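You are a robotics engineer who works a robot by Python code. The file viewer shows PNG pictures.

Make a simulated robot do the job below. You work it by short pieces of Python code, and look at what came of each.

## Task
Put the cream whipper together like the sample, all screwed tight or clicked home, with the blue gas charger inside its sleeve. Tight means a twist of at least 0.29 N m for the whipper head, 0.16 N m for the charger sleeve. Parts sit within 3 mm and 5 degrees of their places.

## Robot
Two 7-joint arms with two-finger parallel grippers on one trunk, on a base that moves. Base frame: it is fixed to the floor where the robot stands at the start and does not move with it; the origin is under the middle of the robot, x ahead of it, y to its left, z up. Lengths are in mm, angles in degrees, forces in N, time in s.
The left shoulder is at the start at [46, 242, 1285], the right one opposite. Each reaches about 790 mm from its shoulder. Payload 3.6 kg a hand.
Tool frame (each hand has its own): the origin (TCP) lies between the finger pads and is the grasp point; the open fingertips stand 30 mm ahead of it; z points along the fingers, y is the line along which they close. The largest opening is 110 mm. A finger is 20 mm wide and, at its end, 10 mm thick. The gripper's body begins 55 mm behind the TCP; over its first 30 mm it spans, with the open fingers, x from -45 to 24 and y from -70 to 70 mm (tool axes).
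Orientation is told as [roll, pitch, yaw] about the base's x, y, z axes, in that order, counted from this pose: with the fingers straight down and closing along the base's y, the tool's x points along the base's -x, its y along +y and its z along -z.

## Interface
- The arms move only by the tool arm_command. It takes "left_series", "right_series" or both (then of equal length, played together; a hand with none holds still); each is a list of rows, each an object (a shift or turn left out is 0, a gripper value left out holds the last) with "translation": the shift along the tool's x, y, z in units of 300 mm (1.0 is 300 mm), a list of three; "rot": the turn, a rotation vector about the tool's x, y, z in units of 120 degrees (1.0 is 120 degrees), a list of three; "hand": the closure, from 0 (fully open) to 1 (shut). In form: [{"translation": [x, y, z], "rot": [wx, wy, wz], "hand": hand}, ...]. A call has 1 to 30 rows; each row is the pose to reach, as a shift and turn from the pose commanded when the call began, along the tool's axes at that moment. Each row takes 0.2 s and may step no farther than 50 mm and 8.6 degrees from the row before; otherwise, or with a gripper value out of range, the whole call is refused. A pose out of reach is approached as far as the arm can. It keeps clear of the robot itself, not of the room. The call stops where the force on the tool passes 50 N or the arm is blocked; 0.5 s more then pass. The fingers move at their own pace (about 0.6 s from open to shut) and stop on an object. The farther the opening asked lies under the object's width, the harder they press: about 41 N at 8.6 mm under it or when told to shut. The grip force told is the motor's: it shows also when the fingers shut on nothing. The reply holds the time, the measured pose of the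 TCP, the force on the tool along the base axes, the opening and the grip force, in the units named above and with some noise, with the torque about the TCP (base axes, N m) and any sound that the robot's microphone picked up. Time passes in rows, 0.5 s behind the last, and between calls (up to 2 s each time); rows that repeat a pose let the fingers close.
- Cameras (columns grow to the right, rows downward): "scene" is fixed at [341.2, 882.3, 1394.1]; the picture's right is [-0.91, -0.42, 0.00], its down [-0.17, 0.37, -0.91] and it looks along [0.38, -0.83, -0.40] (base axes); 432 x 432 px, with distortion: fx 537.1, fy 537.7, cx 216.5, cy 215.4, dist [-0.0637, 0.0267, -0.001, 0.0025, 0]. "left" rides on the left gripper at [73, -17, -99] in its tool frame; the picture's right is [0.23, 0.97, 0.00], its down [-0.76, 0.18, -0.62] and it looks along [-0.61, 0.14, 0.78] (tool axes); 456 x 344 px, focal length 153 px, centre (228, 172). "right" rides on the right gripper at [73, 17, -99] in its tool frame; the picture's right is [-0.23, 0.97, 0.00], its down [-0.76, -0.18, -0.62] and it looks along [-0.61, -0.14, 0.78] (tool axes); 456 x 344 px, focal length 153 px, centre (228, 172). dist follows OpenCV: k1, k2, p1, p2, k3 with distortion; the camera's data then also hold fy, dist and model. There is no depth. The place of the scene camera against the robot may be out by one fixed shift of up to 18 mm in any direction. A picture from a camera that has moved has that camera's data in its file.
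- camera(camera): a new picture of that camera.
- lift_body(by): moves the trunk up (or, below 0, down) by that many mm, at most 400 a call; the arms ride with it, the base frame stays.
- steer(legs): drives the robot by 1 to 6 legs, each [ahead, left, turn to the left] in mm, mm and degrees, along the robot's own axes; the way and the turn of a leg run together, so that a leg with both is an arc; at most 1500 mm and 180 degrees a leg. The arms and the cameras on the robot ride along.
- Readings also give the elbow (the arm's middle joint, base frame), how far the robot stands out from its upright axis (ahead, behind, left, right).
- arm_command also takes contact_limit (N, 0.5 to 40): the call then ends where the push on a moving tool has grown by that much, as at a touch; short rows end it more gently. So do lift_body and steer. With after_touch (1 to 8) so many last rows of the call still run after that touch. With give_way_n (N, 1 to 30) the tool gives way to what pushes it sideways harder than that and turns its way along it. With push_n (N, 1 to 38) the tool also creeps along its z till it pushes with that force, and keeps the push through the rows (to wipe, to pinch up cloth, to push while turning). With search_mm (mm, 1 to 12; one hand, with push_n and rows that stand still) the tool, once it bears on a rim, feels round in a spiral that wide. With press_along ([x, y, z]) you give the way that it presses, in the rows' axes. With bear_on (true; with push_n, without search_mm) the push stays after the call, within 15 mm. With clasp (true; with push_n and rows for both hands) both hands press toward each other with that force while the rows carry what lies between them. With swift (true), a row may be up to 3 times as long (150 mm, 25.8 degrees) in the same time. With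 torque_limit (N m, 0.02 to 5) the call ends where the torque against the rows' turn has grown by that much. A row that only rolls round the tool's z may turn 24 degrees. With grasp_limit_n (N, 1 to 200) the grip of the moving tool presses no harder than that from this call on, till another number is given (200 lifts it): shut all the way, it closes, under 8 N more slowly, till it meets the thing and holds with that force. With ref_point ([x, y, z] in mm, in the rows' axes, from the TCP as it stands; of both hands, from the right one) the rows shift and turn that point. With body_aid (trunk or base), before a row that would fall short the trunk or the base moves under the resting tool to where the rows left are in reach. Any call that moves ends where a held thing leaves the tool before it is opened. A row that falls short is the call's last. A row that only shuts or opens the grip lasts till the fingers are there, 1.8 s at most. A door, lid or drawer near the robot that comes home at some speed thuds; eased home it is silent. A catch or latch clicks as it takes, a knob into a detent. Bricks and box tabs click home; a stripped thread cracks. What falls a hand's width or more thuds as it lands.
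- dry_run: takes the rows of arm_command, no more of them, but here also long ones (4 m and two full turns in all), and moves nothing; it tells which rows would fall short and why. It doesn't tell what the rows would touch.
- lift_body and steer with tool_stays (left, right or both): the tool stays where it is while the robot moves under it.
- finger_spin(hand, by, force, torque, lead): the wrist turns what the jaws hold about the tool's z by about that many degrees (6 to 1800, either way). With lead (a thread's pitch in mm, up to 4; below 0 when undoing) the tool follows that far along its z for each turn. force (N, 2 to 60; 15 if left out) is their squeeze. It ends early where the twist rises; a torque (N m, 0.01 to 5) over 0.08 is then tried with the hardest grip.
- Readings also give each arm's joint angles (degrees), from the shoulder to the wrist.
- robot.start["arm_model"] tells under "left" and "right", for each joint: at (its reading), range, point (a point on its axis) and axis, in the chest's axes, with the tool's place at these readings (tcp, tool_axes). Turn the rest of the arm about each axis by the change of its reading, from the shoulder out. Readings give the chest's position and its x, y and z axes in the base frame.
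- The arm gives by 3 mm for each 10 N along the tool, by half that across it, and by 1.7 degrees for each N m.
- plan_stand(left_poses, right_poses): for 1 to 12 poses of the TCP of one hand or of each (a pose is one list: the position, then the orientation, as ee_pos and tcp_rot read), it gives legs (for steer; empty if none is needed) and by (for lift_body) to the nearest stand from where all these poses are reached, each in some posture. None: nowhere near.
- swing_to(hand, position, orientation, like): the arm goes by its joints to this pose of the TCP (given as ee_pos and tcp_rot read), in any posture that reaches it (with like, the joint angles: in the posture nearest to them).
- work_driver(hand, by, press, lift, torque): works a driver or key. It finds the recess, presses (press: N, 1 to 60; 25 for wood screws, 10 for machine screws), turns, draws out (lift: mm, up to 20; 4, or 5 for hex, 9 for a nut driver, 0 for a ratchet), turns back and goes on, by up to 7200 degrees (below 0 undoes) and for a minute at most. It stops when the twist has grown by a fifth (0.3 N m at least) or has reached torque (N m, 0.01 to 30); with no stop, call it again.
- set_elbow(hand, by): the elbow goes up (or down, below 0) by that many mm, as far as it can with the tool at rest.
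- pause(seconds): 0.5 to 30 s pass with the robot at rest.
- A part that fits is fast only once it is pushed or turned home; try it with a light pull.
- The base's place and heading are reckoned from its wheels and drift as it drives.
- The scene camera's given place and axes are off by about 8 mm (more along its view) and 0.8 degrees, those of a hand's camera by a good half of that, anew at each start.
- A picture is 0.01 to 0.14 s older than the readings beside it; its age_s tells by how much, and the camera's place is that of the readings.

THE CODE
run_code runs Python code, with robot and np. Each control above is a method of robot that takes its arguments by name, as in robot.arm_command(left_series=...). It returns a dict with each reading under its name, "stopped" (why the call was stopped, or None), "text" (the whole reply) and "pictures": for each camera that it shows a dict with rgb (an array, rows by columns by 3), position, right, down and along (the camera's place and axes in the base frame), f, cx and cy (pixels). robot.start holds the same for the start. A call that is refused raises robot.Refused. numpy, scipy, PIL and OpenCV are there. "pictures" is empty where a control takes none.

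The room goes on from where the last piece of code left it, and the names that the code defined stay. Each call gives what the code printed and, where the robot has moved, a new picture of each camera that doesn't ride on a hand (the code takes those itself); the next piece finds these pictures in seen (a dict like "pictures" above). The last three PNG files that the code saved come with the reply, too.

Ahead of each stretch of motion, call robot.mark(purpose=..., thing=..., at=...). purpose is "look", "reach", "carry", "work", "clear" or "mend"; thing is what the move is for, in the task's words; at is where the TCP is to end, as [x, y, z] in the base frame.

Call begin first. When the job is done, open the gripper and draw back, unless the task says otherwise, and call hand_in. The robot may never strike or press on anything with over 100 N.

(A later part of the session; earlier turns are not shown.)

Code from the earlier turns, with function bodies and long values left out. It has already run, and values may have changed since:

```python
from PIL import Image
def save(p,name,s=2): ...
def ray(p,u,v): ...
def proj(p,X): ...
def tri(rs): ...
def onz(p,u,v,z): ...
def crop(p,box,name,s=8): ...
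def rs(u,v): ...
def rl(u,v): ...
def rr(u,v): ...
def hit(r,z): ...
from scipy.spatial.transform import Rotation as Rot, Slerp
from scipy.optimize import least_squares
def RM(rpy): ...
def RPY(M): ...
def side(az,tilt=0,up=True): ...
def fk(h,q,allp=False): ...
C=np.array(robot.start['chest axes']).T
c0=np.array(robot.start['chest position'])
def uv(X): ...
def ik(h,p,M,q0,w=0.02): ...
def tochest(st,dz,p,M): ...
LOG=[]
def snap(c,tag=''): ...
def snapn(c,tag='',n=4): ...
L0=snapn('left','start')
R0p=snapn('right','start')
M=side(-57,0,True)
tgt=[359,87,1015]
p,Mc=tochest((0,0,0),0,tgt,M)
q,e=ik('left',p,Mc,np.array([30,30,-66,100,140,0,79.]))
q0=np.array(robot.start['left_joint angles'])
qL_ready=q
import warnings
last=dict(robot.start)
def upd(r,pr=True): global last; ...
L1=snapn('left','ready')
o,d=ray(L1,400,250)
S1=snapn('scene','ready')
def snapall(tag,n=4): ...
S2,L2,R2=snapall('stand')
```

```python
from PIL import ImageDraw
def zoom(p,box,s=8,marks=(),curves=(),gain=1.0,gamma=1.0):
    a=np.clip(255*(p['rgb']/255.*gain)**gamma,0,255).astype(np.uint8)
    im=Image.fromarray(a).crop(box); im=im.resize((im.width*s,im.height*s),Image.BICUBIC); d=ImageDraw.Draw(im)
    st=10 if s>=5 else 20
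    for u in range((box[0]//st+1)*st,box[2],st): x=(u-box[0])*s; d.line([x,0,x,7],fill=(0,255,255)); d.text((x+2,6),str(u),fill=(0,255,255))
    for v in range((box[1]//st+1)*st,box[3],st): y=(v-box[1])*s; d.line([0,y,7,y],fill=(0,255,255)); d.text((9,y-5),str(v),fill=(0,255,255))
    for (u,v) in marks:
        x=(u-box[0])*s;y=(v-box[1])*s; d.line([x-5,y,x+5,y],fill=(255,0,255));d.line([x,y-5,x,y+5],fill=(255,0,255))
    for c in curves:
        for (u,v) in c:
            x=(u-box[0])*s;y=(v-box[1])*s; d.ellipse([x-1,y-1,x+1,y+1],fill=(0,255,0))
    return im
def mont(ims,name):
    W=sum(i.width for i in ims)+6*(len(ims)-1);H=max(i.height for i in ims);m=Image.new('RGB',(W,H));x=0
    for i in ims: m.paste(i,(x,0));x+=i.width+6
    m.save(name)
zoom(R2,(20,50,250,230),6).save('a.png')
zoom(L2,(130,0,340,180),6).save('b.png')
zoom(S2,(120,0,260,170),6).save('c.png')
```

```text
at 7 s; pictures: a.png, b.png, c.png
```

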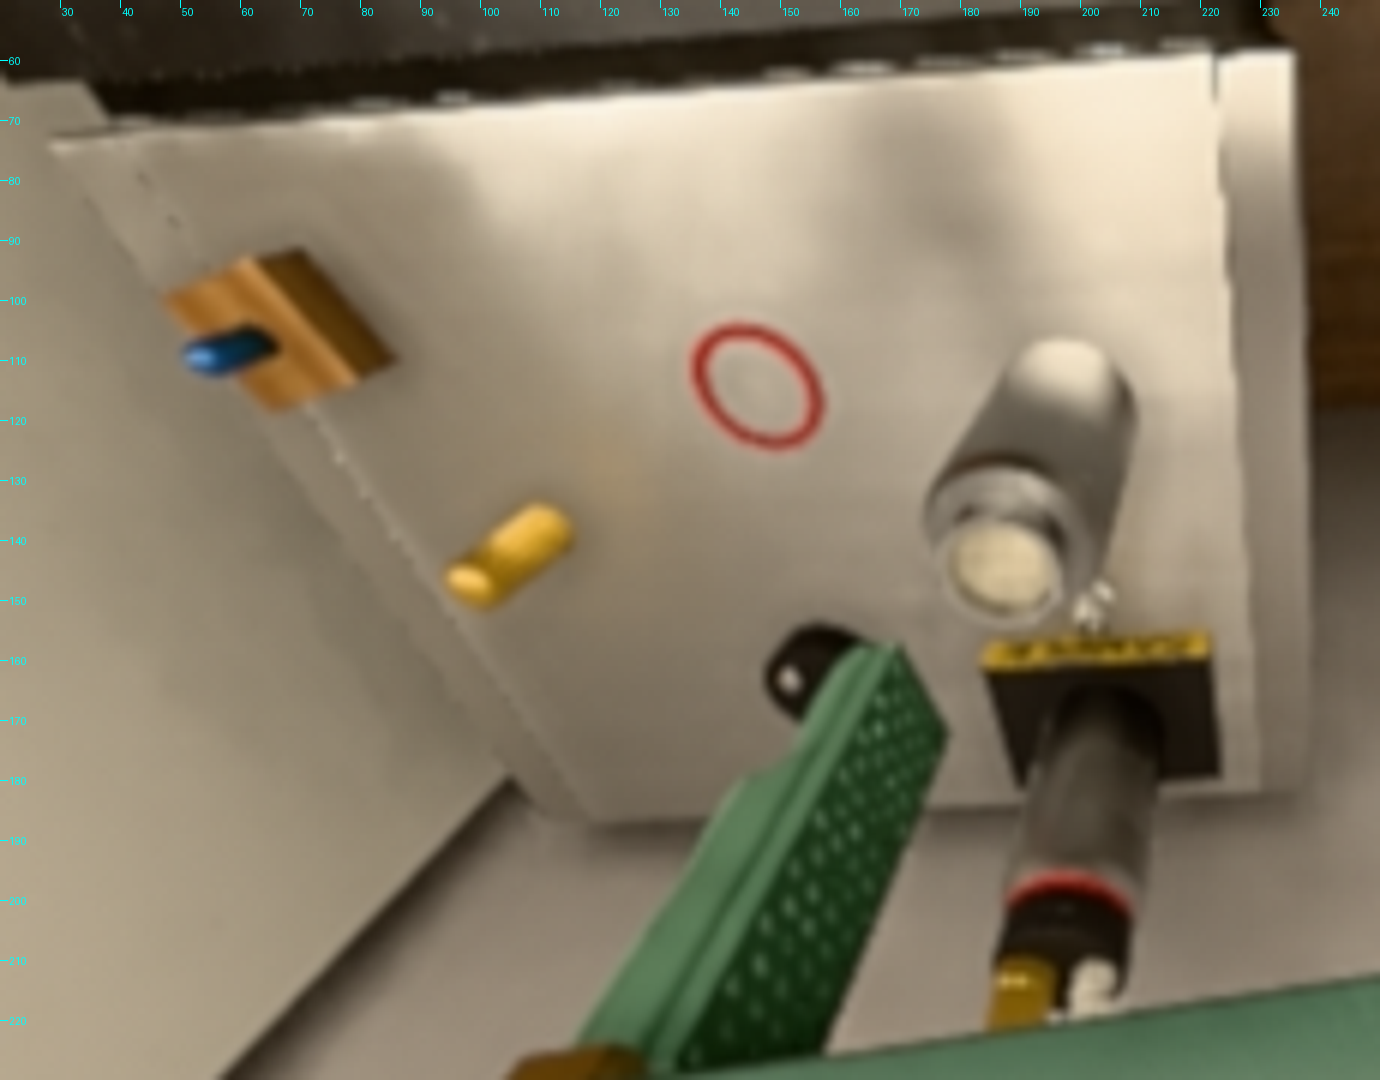

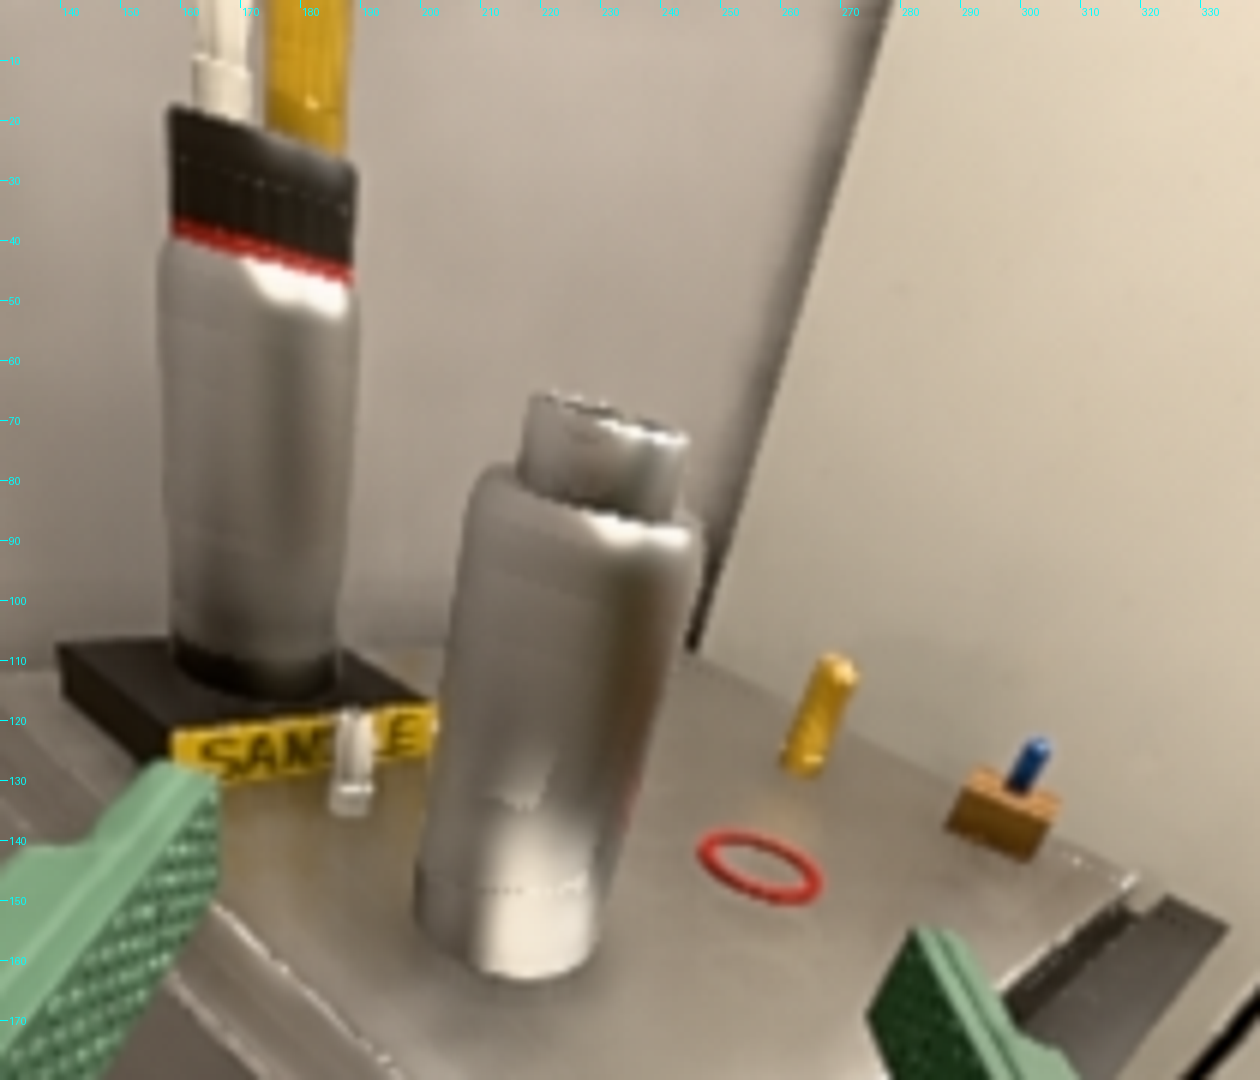

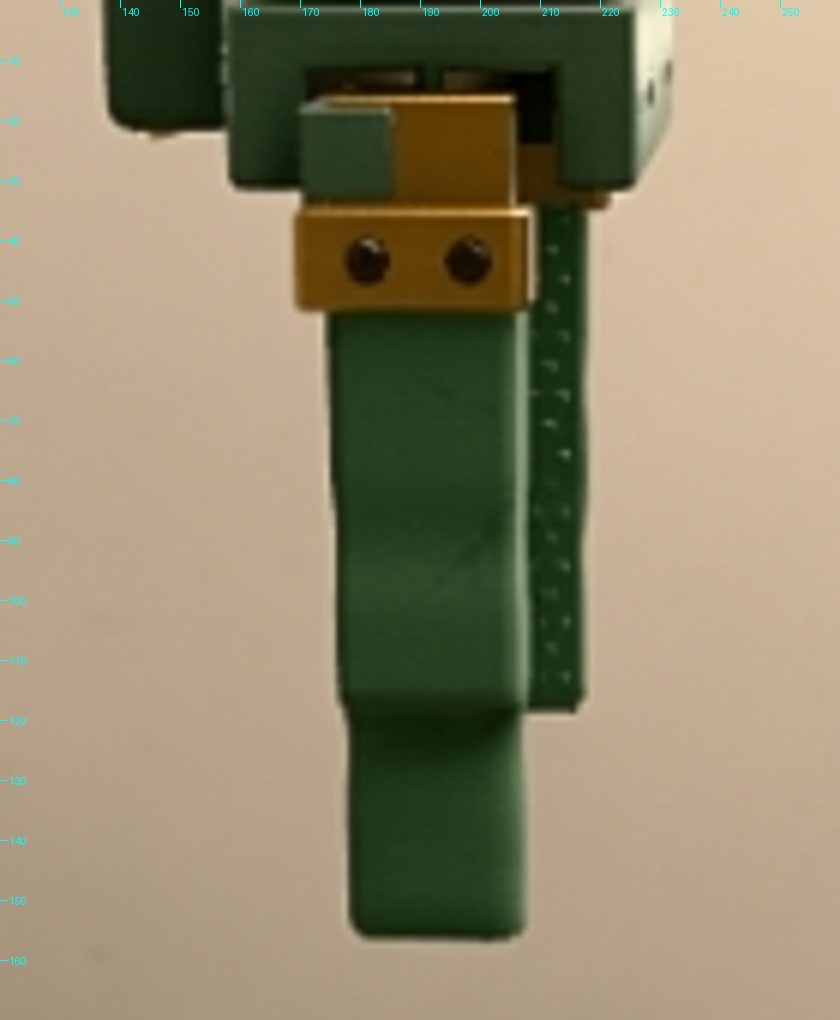

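```python
def tool(p,h):
    st=p['st'];return np.array(st[h+'_ee_pos']),RM(st[h+'_tcp_rot'])
TIPS=np.array([[sx*10,sy*y,30] for sy in(1,-1) for y in (55,65) for sx in(1,-1)],float)
def tips(p,h):
    t,M=tool(p,h);return proj(p,TIPS@M.T+t)
mont([zoom(R2,(145,145,195,195),12,tips(R2,'right')),zoom(R2,(278,115,328,165),12,tips(R2,'right'))],'a.png')
mont([zoom(L2,(130,115,180,165),12,tips(L2,'left')),zoom(L2,(262,140,312,190),12,tips(L2,'left'))],'b.png')
mont([zoom(S2,(165,105,230,170),8,tips(S2,'right')),zoom(S2,(275,380,330,432),8,tips(S2,'left')),zoom(R2,(215,20,290,100),8,tips(R2,'left'))],'c.png')
for p,h in((R2,'right'),(L2,'left'),(S2,'right'),(S2,'left'),(R2,'left')): print(p['cam'],h,tips(p,h).round(1).tolist())
```

```text
right right [[287.1, 125.0], [286.9, 145.2], [299.2, 122.4], [298.0, 143.0], [169.4, 150.4], [178.2, 166.7], [159.9, 152.5], [169.4, 168.5]]
left left [[285.0, 154.8], [276.3, 170.5], [294.4, 156.8], [285.1, 172.2], [168.6, 130.3], [168.8, 149.8], [156.7, 127.8], [157.9, 147.7]]
scene right [[200.1, 154.6], [173.5, 154.3], [199.0, 158.7], [171.8, 158.4], [209.3, 119.4], [188.1, 119.2], [210.0, 116.8], [189.1, 116.7]]
scene left [[277.5, 386.0], [276.5, 401.3], [285.6, 382.5], [284.5, 397.8], [178.5, 427.8], [179.1, 443.8], [168.5, 431.9], [169.3, 448.1]]
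right left [[228.5, 42.7], [228.5, 43.2], [224.6, 37.9], [224.8, 38.6], [264.7, 88.2], [263.1, 86.5], [267.5, 91.7], [265.7, 89.9]]
at 7 s; pictures: a.png, b.png, c.png
```

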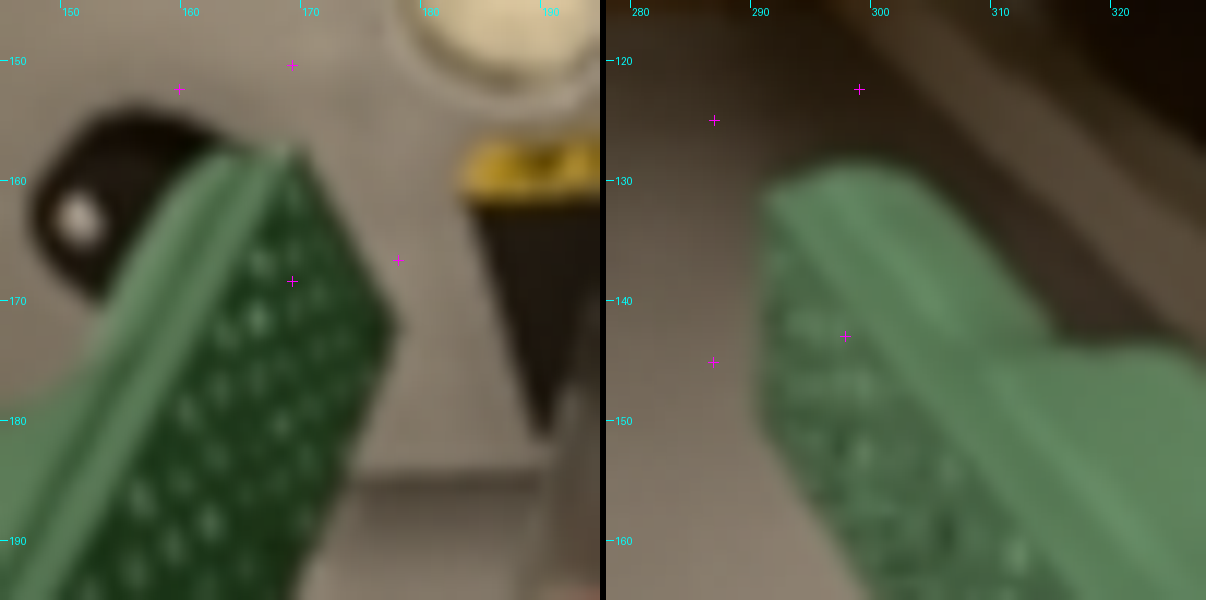

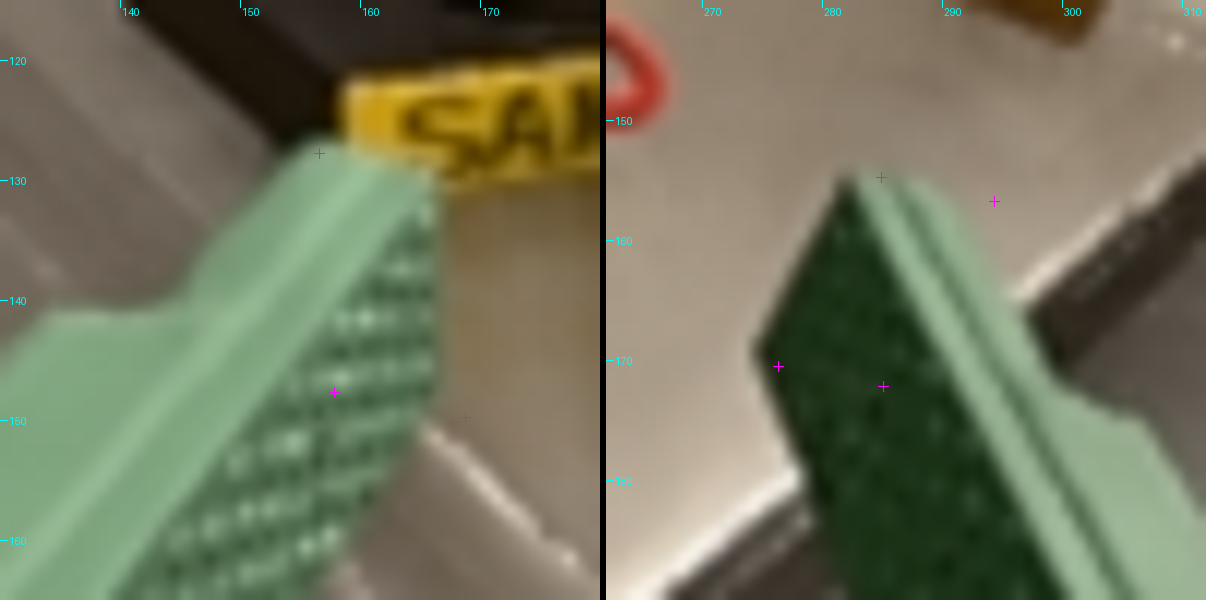

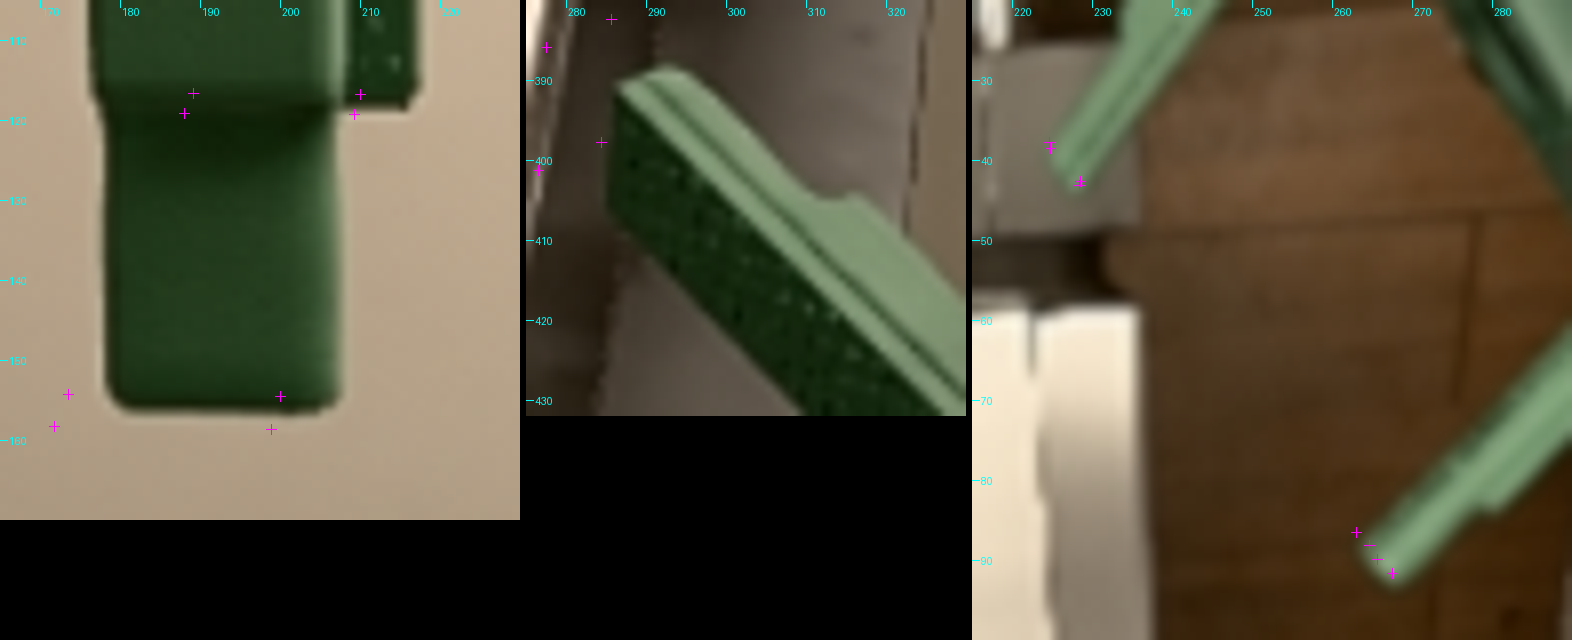

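```python
zoom(S2,(165,225,345,345),8).save('a.png')
zoom(S2,(0,255,195,432),7,gamma=0.7).save('b.png')
zoom(L1,(20,75,210,160),7).save('c.png')
```

```text
at 7 s; pictures: a.png, b.png, c.png
```

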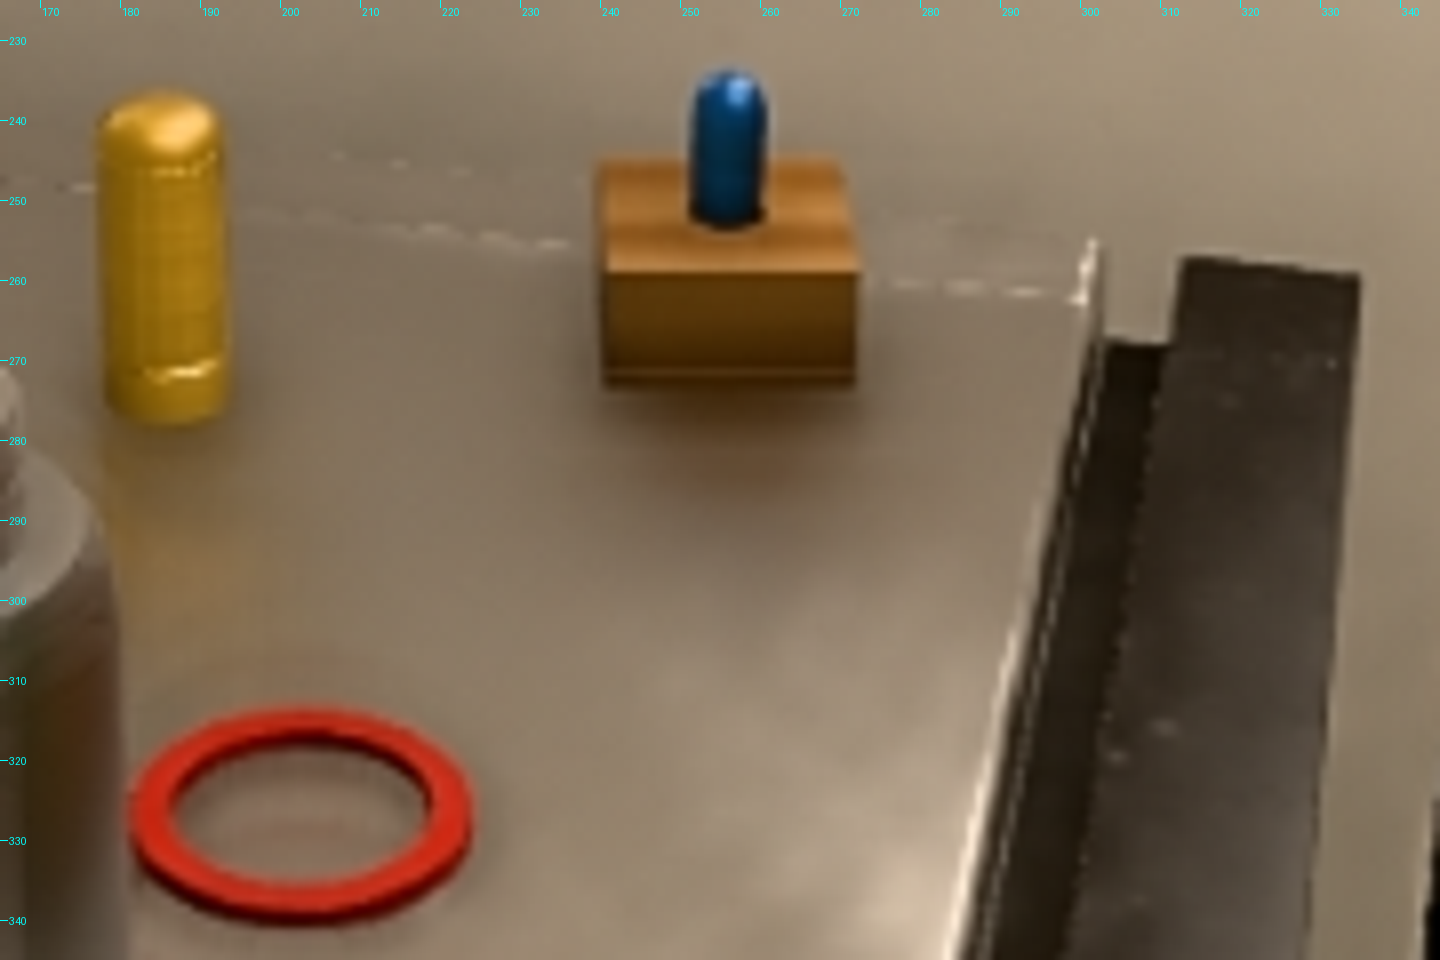

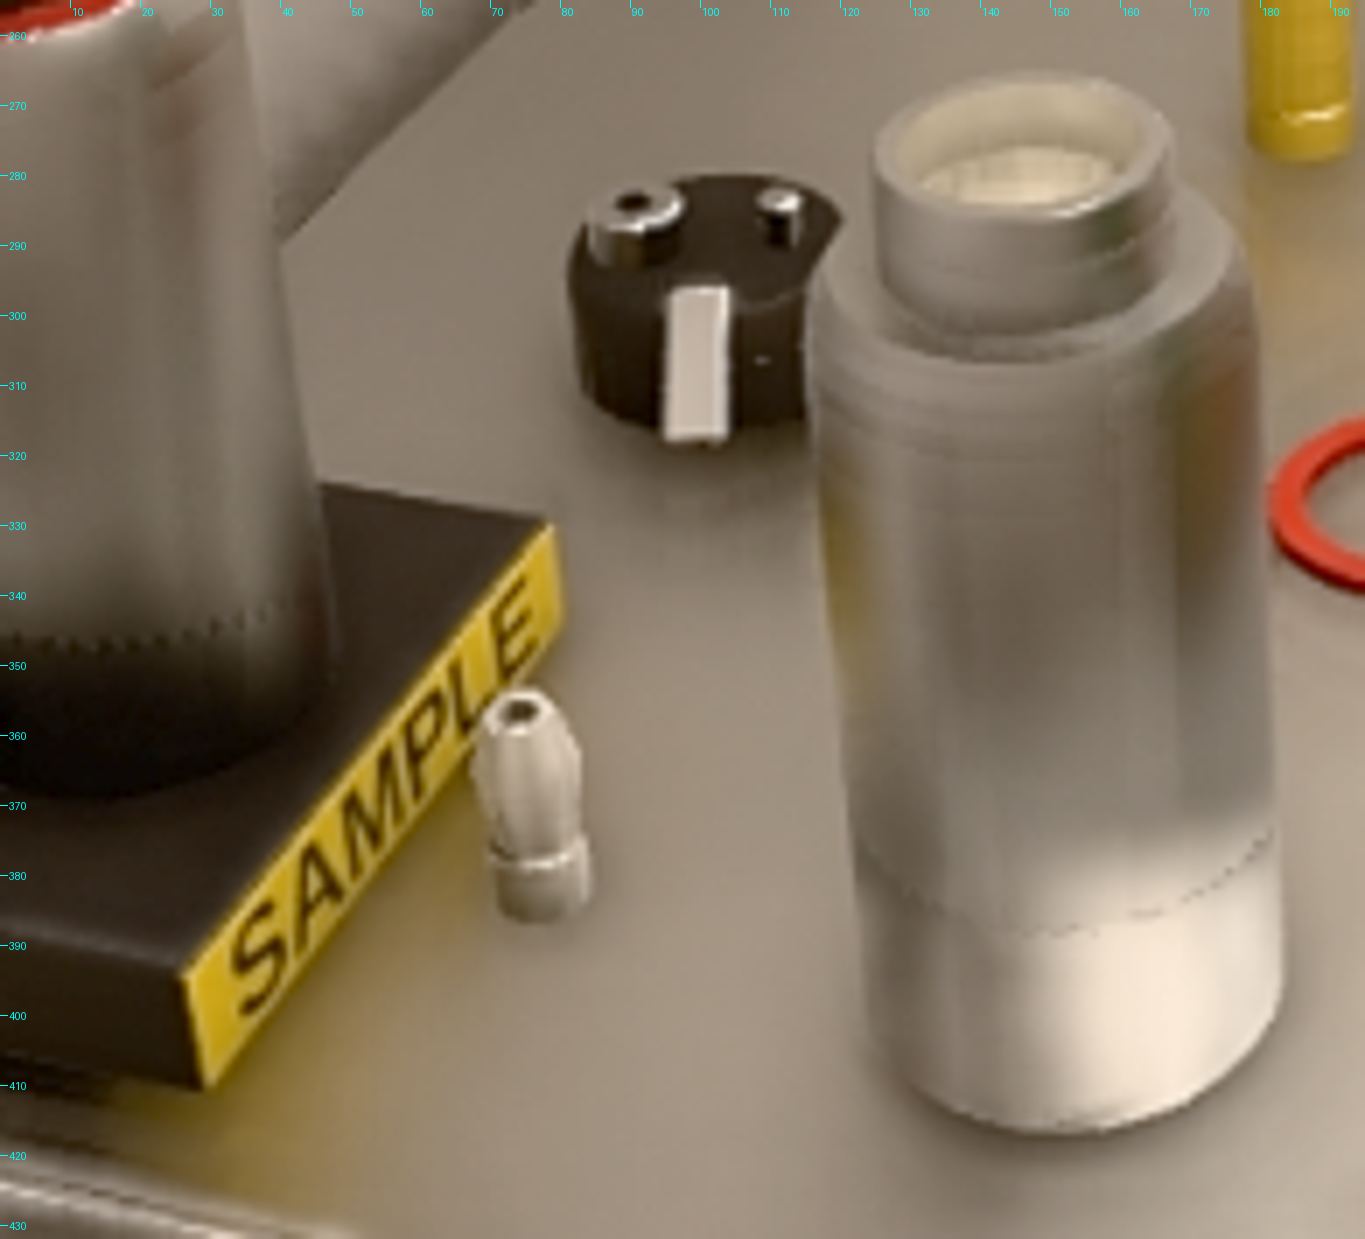

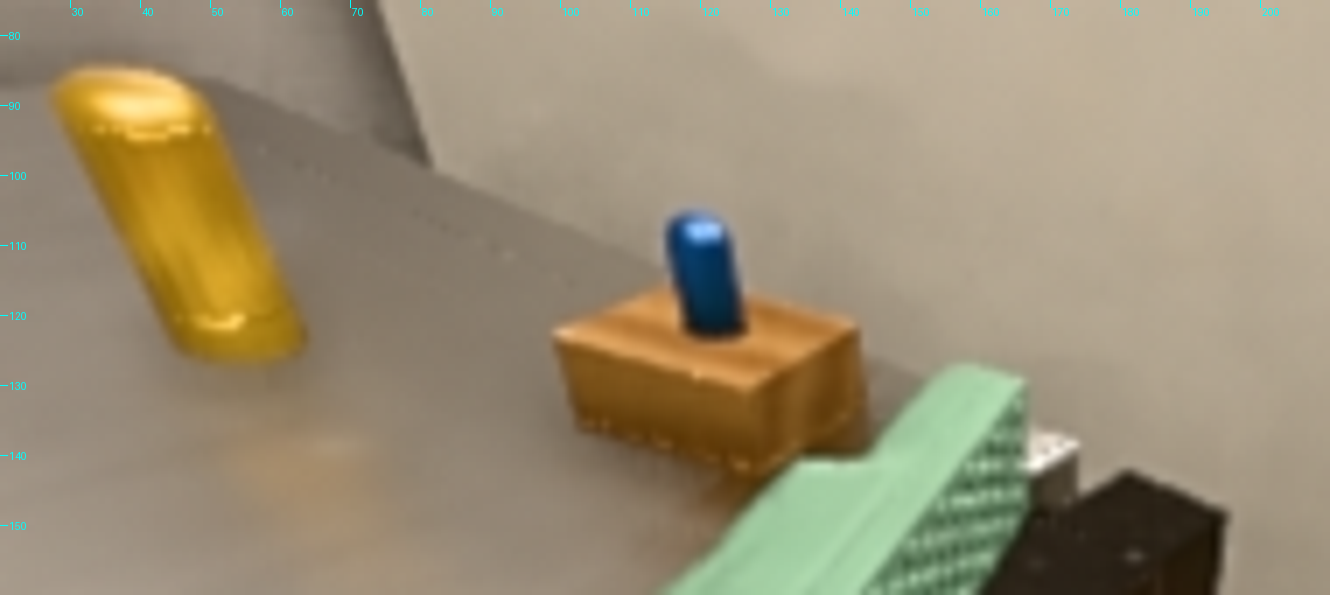

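```python
CAL={'scene':np.zeros(6),'left':np.zeros(6),'right':np.zeros(6),'odo':np.zeros(3)}
for p in (L0,R0p,L1): p['pre']=True
def cal(p,K=None):
    K=K or CAL
    k=K[p['cam']];A=np.stack([p['right'],p['down'],p['along']],1)
    U,_,V=np.linalg.svd(A);A=U@V
    pos=p['position']+A@k[:3];A=A@Rot.from_rotvec(np.radians(k[3:])).as_matrix()
    if p.get('pre'):
        Z=Rot.from_euler('z',K['odo'][2],degrees=True).as_matrix();pos=Z@pos+[K['odo'][0],K['odo'][1],0];A=Z@A
    q=dict(p);q.update(position=pos,right=A[:,0],down=A[:,1],along=A[:,2]);return q
def proj(p,X):
    X=np.atleast_2d(np.array(X,float))-p['position']
    z=X@p['along'];x=X@p['right']/z;y=X@p['down']/z
    if p.get('dist') is not None:
        k1,k2,p1,p2,k3=p['dist'];r2=x*x+y*y;g=1+k1*r2+k2*r2*r2
        x,y=x*g+2*p1*x*y+p2*(r2+2*x*x),y*g+p1*(r2+2*y*y)+2*p2*x*y
    return np.stack([p['f']*x+p['cx'],p.get('fy',p['f'])*y+p['cy']],1)
# nominal mount seen in data
for p in (L2,R2):
    t,M=tool(p,p['cam']);print(M.T@(p['position']-t),(M.T@np.stack([p['right'],p['down'],p['along']],1)).T.round(4).tolist())
L0['st']=R0p['st']=robot.start;L1['st']=S1['st']
for p in (L0,L1,R0p):
    t,M=tool(p,p['cam']);print(M.T@(p['position']-t),(M.T@np.stack([p['right'],p['down'],p['along']],1)).T.round(4).tolist())
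for i in range(3):
    p=robot.camera(camera='right')['pictures']['right'];print(p['position'],p['along'])
```

```text
[ 75.14157033 -17.02219911 -96.68737842] [[0.2273, 0.9738, 0.0005], [-0.7607, 0.1778, -0.6244], [-0.6081, 0.1415, 0.7812]]
[ 70.72523671  16.72259247 -97.97671047] [[-0.2272, 0.9738, -0.002], [-0.7613, -0.1789, -0.6233], [-0.6073, -0.1401, 0.782]]
[ 74.15854057 -16.64123977 -99.3       ] [[0.2249, 0.9744, 0.001], [-0.7621, 0.1765, -0.6228], [-0.6071, 0.1393, 0.7824]]
[ 73.50767248 -17.44755659 -99.45579347] [[0.2278, 0.9737, 0.0015], [-0.762, 0.1793, -0.6222], [-0.6062, 0.1406, 0.7828]]
[ 74.64547089  18.1274638  -98.87182982] [[-0.2282, 0.9736, -0.0028], [-0.76, -0.18, -0.6244], [-0.6084, -0.1403, 0.781]]
[ 472.6  478.9 1401.2] [ 0.6145  0.096  -0.7831]
[ 472.6  478.9 1401.2] [ 0.6145  0.096  -0.7831]
[ 472.6  478.9 1401.2] [ 0.6145  0.096  -0.7831]
at 7 s; pictures: none, as the robot has not moved
```

```python
a=robot.camera(camera='right');b=robot.camera(camera='right');print(np.abs(a['pictures']['right']['rgb'].astype(int)-b['pictures']['right']['rgb']).mean(),a['text'],a['taken'])
def mount(h):
    s=1 if h=='right' else -1
    r=np.array([-0.2268*s,0.9739,0]);al=np.array([-0.6067,-0.1413*s,0.7823]);al-=r*(r@al);al/=np.linalg.norm(al);r/=np.linalg.norm(r)
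    return np.array([73.,17*s,-99]),np.stack([r,np.cross(al,r),al],1)
def toolc(p):
    m,Am=mount(p['cam']);A=np.stack([p['right'],p['down'],p['along']],1);U,_,V=np.linalg.svd(A);M=U@V@Am.T
    return p['position']-M@m,M
def W(p,x): t,M=toolc(p);return t+M@np.array(x,float)
print(toolc(R2)[0],toolc(L2)[0])
FIX=[(R2,W(R2,(10,55,30)),(290.7,130.5),.6),(R2,W(R2,(-10,55,30)),(290.3,150),.6),(R2,W(R2,(10,-55,30)),(170,156.7),.6),(R2,W(R2,(-10,-55,30)),(178.6,172.3),.6),
(L2,W(L2,(10,55,30)),(282.2,153.9),.6),(L2,W(L2,(-10,55,30)),(274,169.2),.6),(L2,W(L2,(10,-55,30)),(166.6,129.3),.6),(L2,W(L2,(-10,-55,30)),(166.7,148),.6),
(S2,W(L2,(10,55,30)),(286.2,390.6),1),(S2,W(L2,(-10,55,30)),(285,406.2),1),(S2,W(R2,(0,60,30)),(193,156.2),1.5),(S2,W(R2,(10,-55,30)),(216.6,118.8),1.3),
(R2,W(L2,(0,55,30)),(228.3,44.3),1)]
OBS={
'bA':[(S2,240.2,258.9),(R2,80,113.5),(L2,290.3,131),(L1,98.7,122.5)],
'bB':[(S2,272.5,258.9),(R2,61,92.7),(L2,303.5,136),(L1,127.5,130.7)],
'bC':[(S2,269.8,244.8),(R2,47,100),(L2,307,133),(L1,142.7,121.5)],
'bD':[(S2,239.4,244.8),(R2,66,119)],
'bA0':[(S2,240.2,273.6),(R2,86.5,110),(L2,287.5,137.7),(L1,102.5,136.5)],
'bB0':[(S2,272,273.6),(R2,70.3,91),(L2,301.5,143.7)],
'door1':[(S2,335.2,259.1),(L2,334.8,154.2),(L1,195.5,148.3),(R2,6.5,43.5),(R0p,208,132),(L0,75.5,118.5)],
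'door2':[(S2,312.7,256.8),(L2,324.2,149),(L1,181.3,142)],
'plL':[(S2,26,393.6),(R2,221.7,159.3),(L2,158.3,121.8)],
'plR':[(S2,78.9,329.3),(R2,183.3,161.7)],
'plL0':[(S2,29.3,411),(R2,221.2,155)],
'plLB':[(L2,139.2,107.3),(R2,223.8,179.3)],
'cornerL':[(R2,235.7,58.2),(R0p,403,65.5),(L0,264,142.5)],
'ring':[(S2,202.6,325.4),(R2,146.3,114.3),(L2,256.5,144.0),(L0,181.7,172)],
'neck':[(S2,146.1,275.3),(R2,187,145.2),(L2,231.5,69),(R0p,393.5,160)],
'chtop':[(S2,256.1,238.3),(R2,54.3,109.3),(L2,302.8,125.2),(L1,119.7,109)],
'noztop':[(S2,74.3,356.4),(L2,189,118.2)],
}
def unpack(x): return {'scene':x[:6],'left':x[6:12],'right':x[12:18],'odo':x[18:21]}
PRI=np.array([12,12,14,.8,.8,.8]+[4,4,5,.45,.45,.45]*2+[5,5,.6])
def ba():
    names=list(OBS);X0=np.array([tri([ray(cal(p),u,v) for p,u,v in OBS[n]])[0] for n in names])
    def f(x):
        K=unpack(x);X=x[21:].reshape(-1,3);res=[x[:21]/PRI];cc={}
        def c(p):
            if id(p) not in cc: cc[id(p)]=cal(p,K)
            return cc[id(p)]
        for p,Xw,u,s in FIX: res.append((proj(c(p),Xw)[0]-u)/s)
        for n,Xi in zip(names,X):
            for p,u,v in OBS[n]: res.append((proj(c(p),Xi)[0]-(u,v))/.6)
        return np.concatenate(res)
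    s=least_squares(f,np.r_[CAL['scene'],CAL['left'],CAL['right'],CAL['odo'],X0.ravel()],loss='soft_l1',f_scale=2)
    sd=np.sqrt(np.diag(np.linalg.inv(s.jac.T@s.jac)))
    CAL.update(unpack(s.x));print({k:v.round(2) for k,v in CAL.items()},sd[:21].round(2))
    print('fix',s.fun[21:21+2*len(FIX)].round(1));i=21+2*len(FIX)
    for k,n in enumerate(names):
        m=2*len(OBS[n]);print(n,s.x[21+3*k:24+3*k].round(1),sd[21+3*k:24+3*k].round(1),(s.fun[i:i+m]*.6).round(1));i+=m
ba()
```

```text
1.6446497178022577 taken 
[ 546.53140941  490.4593736  1302.10647052] [ 469.87402114  539.749854   1016.56838016]
{'scene': array([-3.92,  1.59, 15.78,  0.32, -0.53, -0.35]), 'left': array([ 2.11, -1.2 , -0.75,  0.08,  0.23, -0.31]), 'right': array([-1.7 , -4.2 ,  5.43,  0.08,  0.1 ,  0.34]), 'odo': array([ 3.86, 11.42, -0.14])} [1.48 1.41 1.85 0.13 0.15 0.16 0.47 0.6  0.7  0.17 0.1  0.11 0.49 0.54
 0.68 0.16 0.13 0.14 2.12 3.25 0.23]
fix [-0.1 -0.4 -0.1  0.7  0.1 -0.9  0.8  0.1 -0.1 -0.2 -0.5  0.5  0.3 -0.9
  0.4  0.4  0.1 -0.2  0.1  0.  -0.4 -0.3 -0.1 -0.1 -0.7 -0.1]
bA [689.2  54.5 913.7] [2.1 3.  2.1] [ 0.1 -0.  -0.2  0.2 -0.1 -0.4 -0.1  0.4]
bB [635.8  27.7 913.3] [2.  3.3 2.3] [-0.1 -0.2  0.3  0.5  2.   0.9 -0.   0. ]
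bC [660.1 -22.5 914. ] [2.2 3.8 2.4] [-0.3  0.2 -0.6 -0.4 -0.2 -0.1 -0.2  0.2]
bD [710.9   8.6 917.4] [3.4 6.3 4.5] [-0. -0. -0. -0.]
bA0 [687.5  55.  883.5] [2.2 3.  2.3] [ 0.5 -0.3  0.3  0.2 -0.7  0.2  0.1 -0.1]
bB0 [634.2  30.8 884.3] [2.4 4.9 3.5] [-0.1 -0.3  0.1 -0.3 -0.2  0.3]
door1 [542.1 -80.8 880.9] [1.8 3.9 2.7] [-0.4  0.3  0.4 -0.4 -0.6 -0.3 -0.1 -0.  -0.7 -0.6  0.1 -0.3]
door2 [586.1 -77.2 878.1] [2.3 5.1 3.2] [ 0.   0.2 -0.  -0.4  0.1 -0. ]
plL [791.6 503.4 913.2] [2.7 1.5 2.2] [-0.   0.  -0.3 -0.2 -0.1 -0.1]
plR [821.4 360.8 911.2] [3.6 3.2 3.6] [-0.3 -0.2 -0.1 -0.9]
plL0 [793.4 502.  882.3] [3.3 2.3 3.7] [0.  0.  0.  0.1]
plLB [891.8 525.6 911.3] [5.8 1.6 3.5] [-0. -0. -0. -0.]
cornerL [484.9 503.1 884.4] [1.6 1.7 4.2] [-0.1  0.1 -0.1 -0.3  0.   0.3]
ring [672.6 242.9 888.6] [2.2 2.7 2.6] [ 0.2  0.4  0.   0.5  0.3 -0.4 -0.2  0.2]
neck [ 662.3  408.2 1067.7] [1.4 1.3 1. ] [ 0.2  0.5 -0.3  0.1  0.2  0.1  0.4  1.6]
chtop [673.5  16.  943.1] [2.1 3.3 2. ] [ 0.2 -0.3  0.4  0.1  0.1 -0.4  0.2  0.2]
noztop [768.2 433.3 930.8] [3.4 2.7 2.8] [ 0.1 -0.2 -0.4  0.3]
at 7 s; pictures: none, as the robot has not moved
```

```python
def cur(h):
    p=robot.camera(camera=h)['pictures'][h];p['cam']=h
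    return toolc(p)
def meas(h): return np.array(last[h+'_ee_pos']),RM(last[h+'_tcp_rot'])
def down(yaw): return RM([0,0,yaw])
def g(mm): return float(np.clip(1-mm/110.,0,1))
def path(p0,M0,wps,rad=40):
    Ps=[np.array(p0,float)]+[np.array(w[0],float) for w in wps];Ms=[M0]
    for w in wps: Ms.append(Ms[-1] if w[1] is None else w[1])
    d=[max(np.linalg.norm(Ps[i+1]-Ps[i]),np.degrees(Rot.from_matrix(Ms[i].T@Ms[i+1]).magnitude())*50/8.6,1e-3) for i in range(len(wps))]
    s=np.r_[0,np.cumsum(d)];sl=Slerp(s,Rot.from_matrix(Ms));Ps=np.array(Ps)
    lin=lambda t:np.array([np.interp(t,s,Ps[:,k]) for k in range(3)])
    def f(t):
        t=min(max(t,0),s[-1]);p=lin(t)
        for i in range(1,len(s)-1):
            r=min(rad,d[i-1]/2,d[i]/2)
            if abs(t-s[i])<r:
                u=(t-s[i]+r)/(2*r);p=(1-u)**2*lin(s[i]-r)+2*u*(1-u)*Ps[i]+u*u*lin(s[i]+r)
        return p,sl(t).as_matrix()
    return f,s[-1]
def prof(n):
    k=max(1,min(3,n/3));w=np.minimum(1,np.minimum(np.arange(n)+.6,n-np.arange(n)-.5)/k);return np.cumsum(w)/w.sum()
def row(p0,M0,p,M,hand=None):
    r={'translation':[float(x) for x in M0.T@(p-p0)/300],'rot':[float(x) for x in Rot.from_matrix(M0.T@M).as_rotvec(degrees=True)/120]}
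    if hand is not None: r['hand']=float(hand)
    return r
CMD={}
def plan(v=40,rad=40,grip={},base=None,**hw):
    fs={};n=1
    for h,w in hw.items():
        p0,M0=(base or {}).get(h) or CMD.get(h) or cur(h);f,Ln=path(p0,M0,w,rad);fs[h]=(f,Ln,p0,M0)
        while np.diff(np.r_[0,prof(n)]).max()*Ln>v: n+=1
    out={};ends={}
    for h,(f,Ln,p0,M0) in fs.items():
        rows=[]
        for s in prof(n):
            gh=None
            if h in grip and s>=grip[h][1]: gh=g(grip[h][0])
            rows.append(row(p0,M0,*f(s*Ln),gh))
        out[h+'_series']=rows;ends[h]=f(Ln)
    return out,ends
def brief(r,hs=('left','right')):
    keys=set(robot.start.keys())
    print('t',r.get('t'),'stopped:',r['stopped'],{k:v for k,v in r.items() if k not in keys})
    for h in hs: print(' ',h,r[h+'_ee_pos'],r[h+'_tcp_rot'],'F',r[h+'_contact_force'],'T',r[h+'_ft_torque'],'gap',r[h+'_finger_gap'],r[h+'_finger_force'],'q',np.round(r[h+'_joint angles']))
def go(v=40,rad=40,grip={},kw={},hold=0,base=None,**hw):
    out,ends=plan(v,rad,grip,base,**hw)
    for k in out: out[k]+= [dict(out[k][-1]) for i in range(hold)]
    r=upd(robot.arm_command(**out,**kw),False);brief(r,list(hw))
    for h in hw: CMD[h]=ends[h] if not r['stopped'] and not ({'push_n','give_way_n'}&set(kw)) else None
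    return r
def dry(v=45,rad=40,**hw):
    out,ends=plan(v,rad,**hw);r=robot.dry_run(**out);print(len(list(out.values())[0]),r['text']);return r
AZ=-35;aL=np.array([np.cos(np.radians(AZ)),np.sin(np.radians(AZ)),0]);ML=side(AZ)
B=np.array([662.3,408.2,0])
wl=[(B-aL*85+[0,0,1003],ML)]
wr=[([672,243,1150],down(15)),([672,243,975],down(15))]
r=dry(rad=90,left=wl,right=wr);print(r.keys())
```

```text
14 every row is in reach
dict_keys(['stopped', 'text', 'every row is in reach', 'pictures'])
at 7 s; pictures: scene
```

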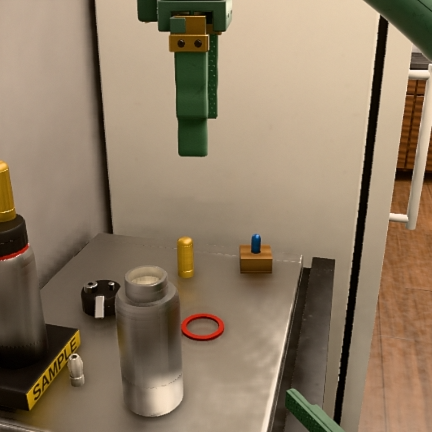

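```python
robot.mark(purpose='reach',thing='red gasket and whipper bottle',at=[672,243,975])
r=go(v=45,rad=90,grip={'right':(86,.3)},left=wl,right=wr)
S3,L3,R3=snapall('overring');save(L3,'left.png');save(R3,'right.png');print(toolc(L3)[0],toolc(R3)[0],RPY(toolc(R3)[1]),last['chest position'])
```

```text
t 10.6 stopped: None {"left joints allow a turn about the tool's z of": [290.0, -120.0], "right joints allow a turn about the tool's z of": [340.0, -40.0]}
  left [592.2, 459.1, 1001.5] [-156.4, 89.8, -11.4] F [0.1, 0.3, 0.0] T [0.0, 0.01, 0.0] gap 109.8 0.0 q [ 27.  27. -60. 102. 138.   2.  74.]
  right [669.2, 242.3, 977.4] [-0.3, 0.2, 15.2] F [0.7, -0.3, -0.2] T [-0.04, -0.02, -0.02] gap 85.9 0.1 q [  98.   50. -117.  107. -117.   78. -139.]
[ 591.6768733   458.17987954 1002.63459043] [669.37081703 244.09999501 975.38650474] [-0.22188996  0.14157219 15.12297063] [193.0, 335.1, 1285.6]
at 11 s; pictures: scene, left.png, right.png
```

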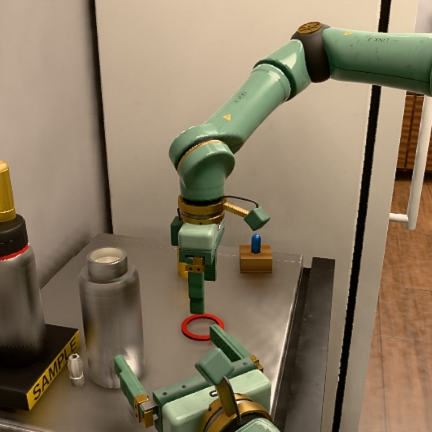

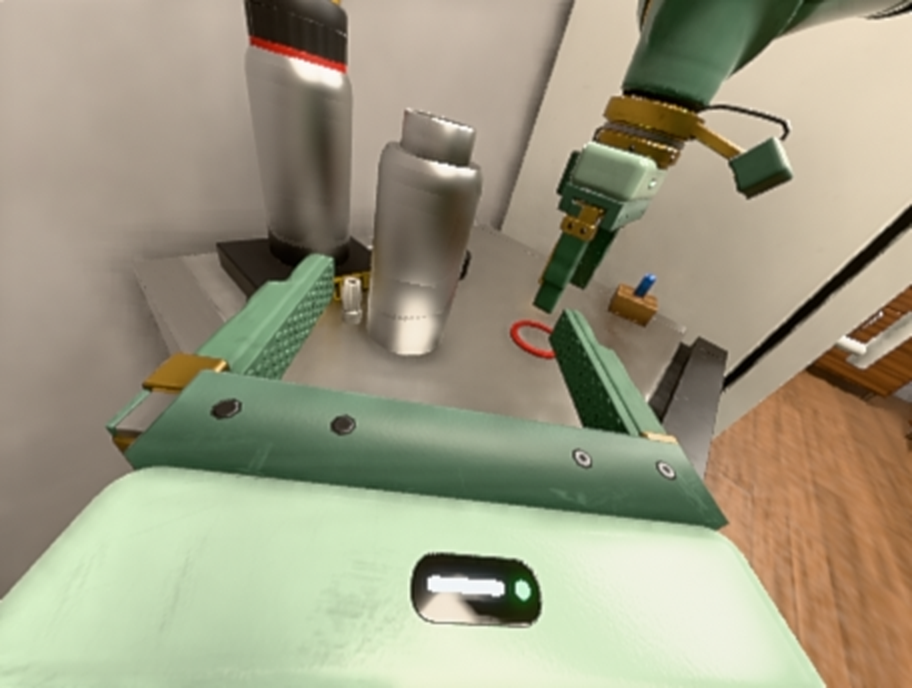

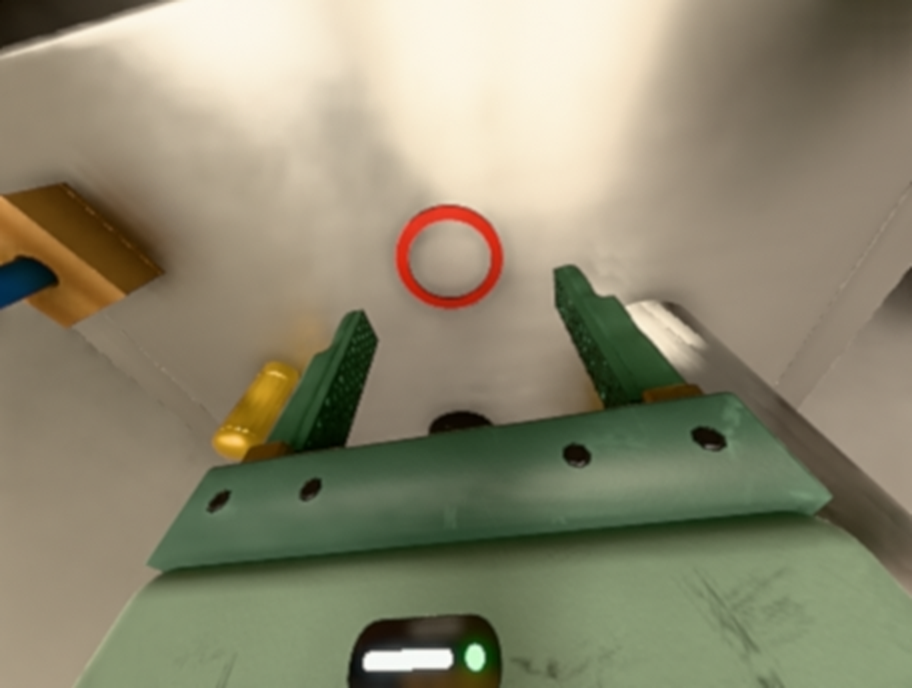

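```python
print(r['text'])
zoom(S3,(0,225,240,432),6,gamma=.7).save('a.png')
zoom(L3,(100,0,370,200),5).save('b.png')
zoom(R3,(0,70,310,240),5).save('c.png')
print(tri([ray(cal(S3),107,256),ray(cal(L3),220,59)]))
```

```text
t: 10.6
left_ee_pos: [592.2, 459.1, 1001.5]
left_tcp_rot: [-156.4, 89.8, -11.4]
left_contact_force: [0.1, 0.3, 0.0]
left_ft_torque: [0.0, 0.01, 0.0]
left_finger_gap: 109.8
left_finger_force: 0.0
left_joint angles: [27.2, 26.9, -60.0, 102.1, 137.8, 1.5, 74.4]
left_elbow: [194.1, 724.5, 1023.0]
right_ee_pos: [669.2, 242.3, 977.4]
right_tcp_rot: [-0.3, 0.2, 15.2]
right_contact_force: [0.7, -0.3, -0.2]
right_ft_torque: [-0.04, -0.02, -0.02]
right_finger_gap: 85.9
right_finger_force: 0.1
right_joint angles: [98.2, 50.4, -117.4, 106.6, -116.9, 78.3, -138.9]
right_elbow: [589.2, -8.8, 1286.0]
left joints allow a turn about the tool's z of: [290.0, -120.0]
right joints allow a turn about the tool's z of: [340.0, -40.0]
trunk travel left (down, up): [-399.0, 364.0]
robot x, y, heading: [169.0, 325.9, 21.8]
stands out: [514.0, 324.0, 433.0, 541.0]
chest position: [193.0, 335.1, 1285.6]
chest axes: [[0.9251, 0.3724, -0.0738], [-0.3734, 0.9277, 0.0], [0.0685, 0.0275, 0.9973]]
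(array([ 735.1,  386.6, 1066.9]), [0.2, 0.2])
at 11 s; pictures: a.png, b.png, c.png
```

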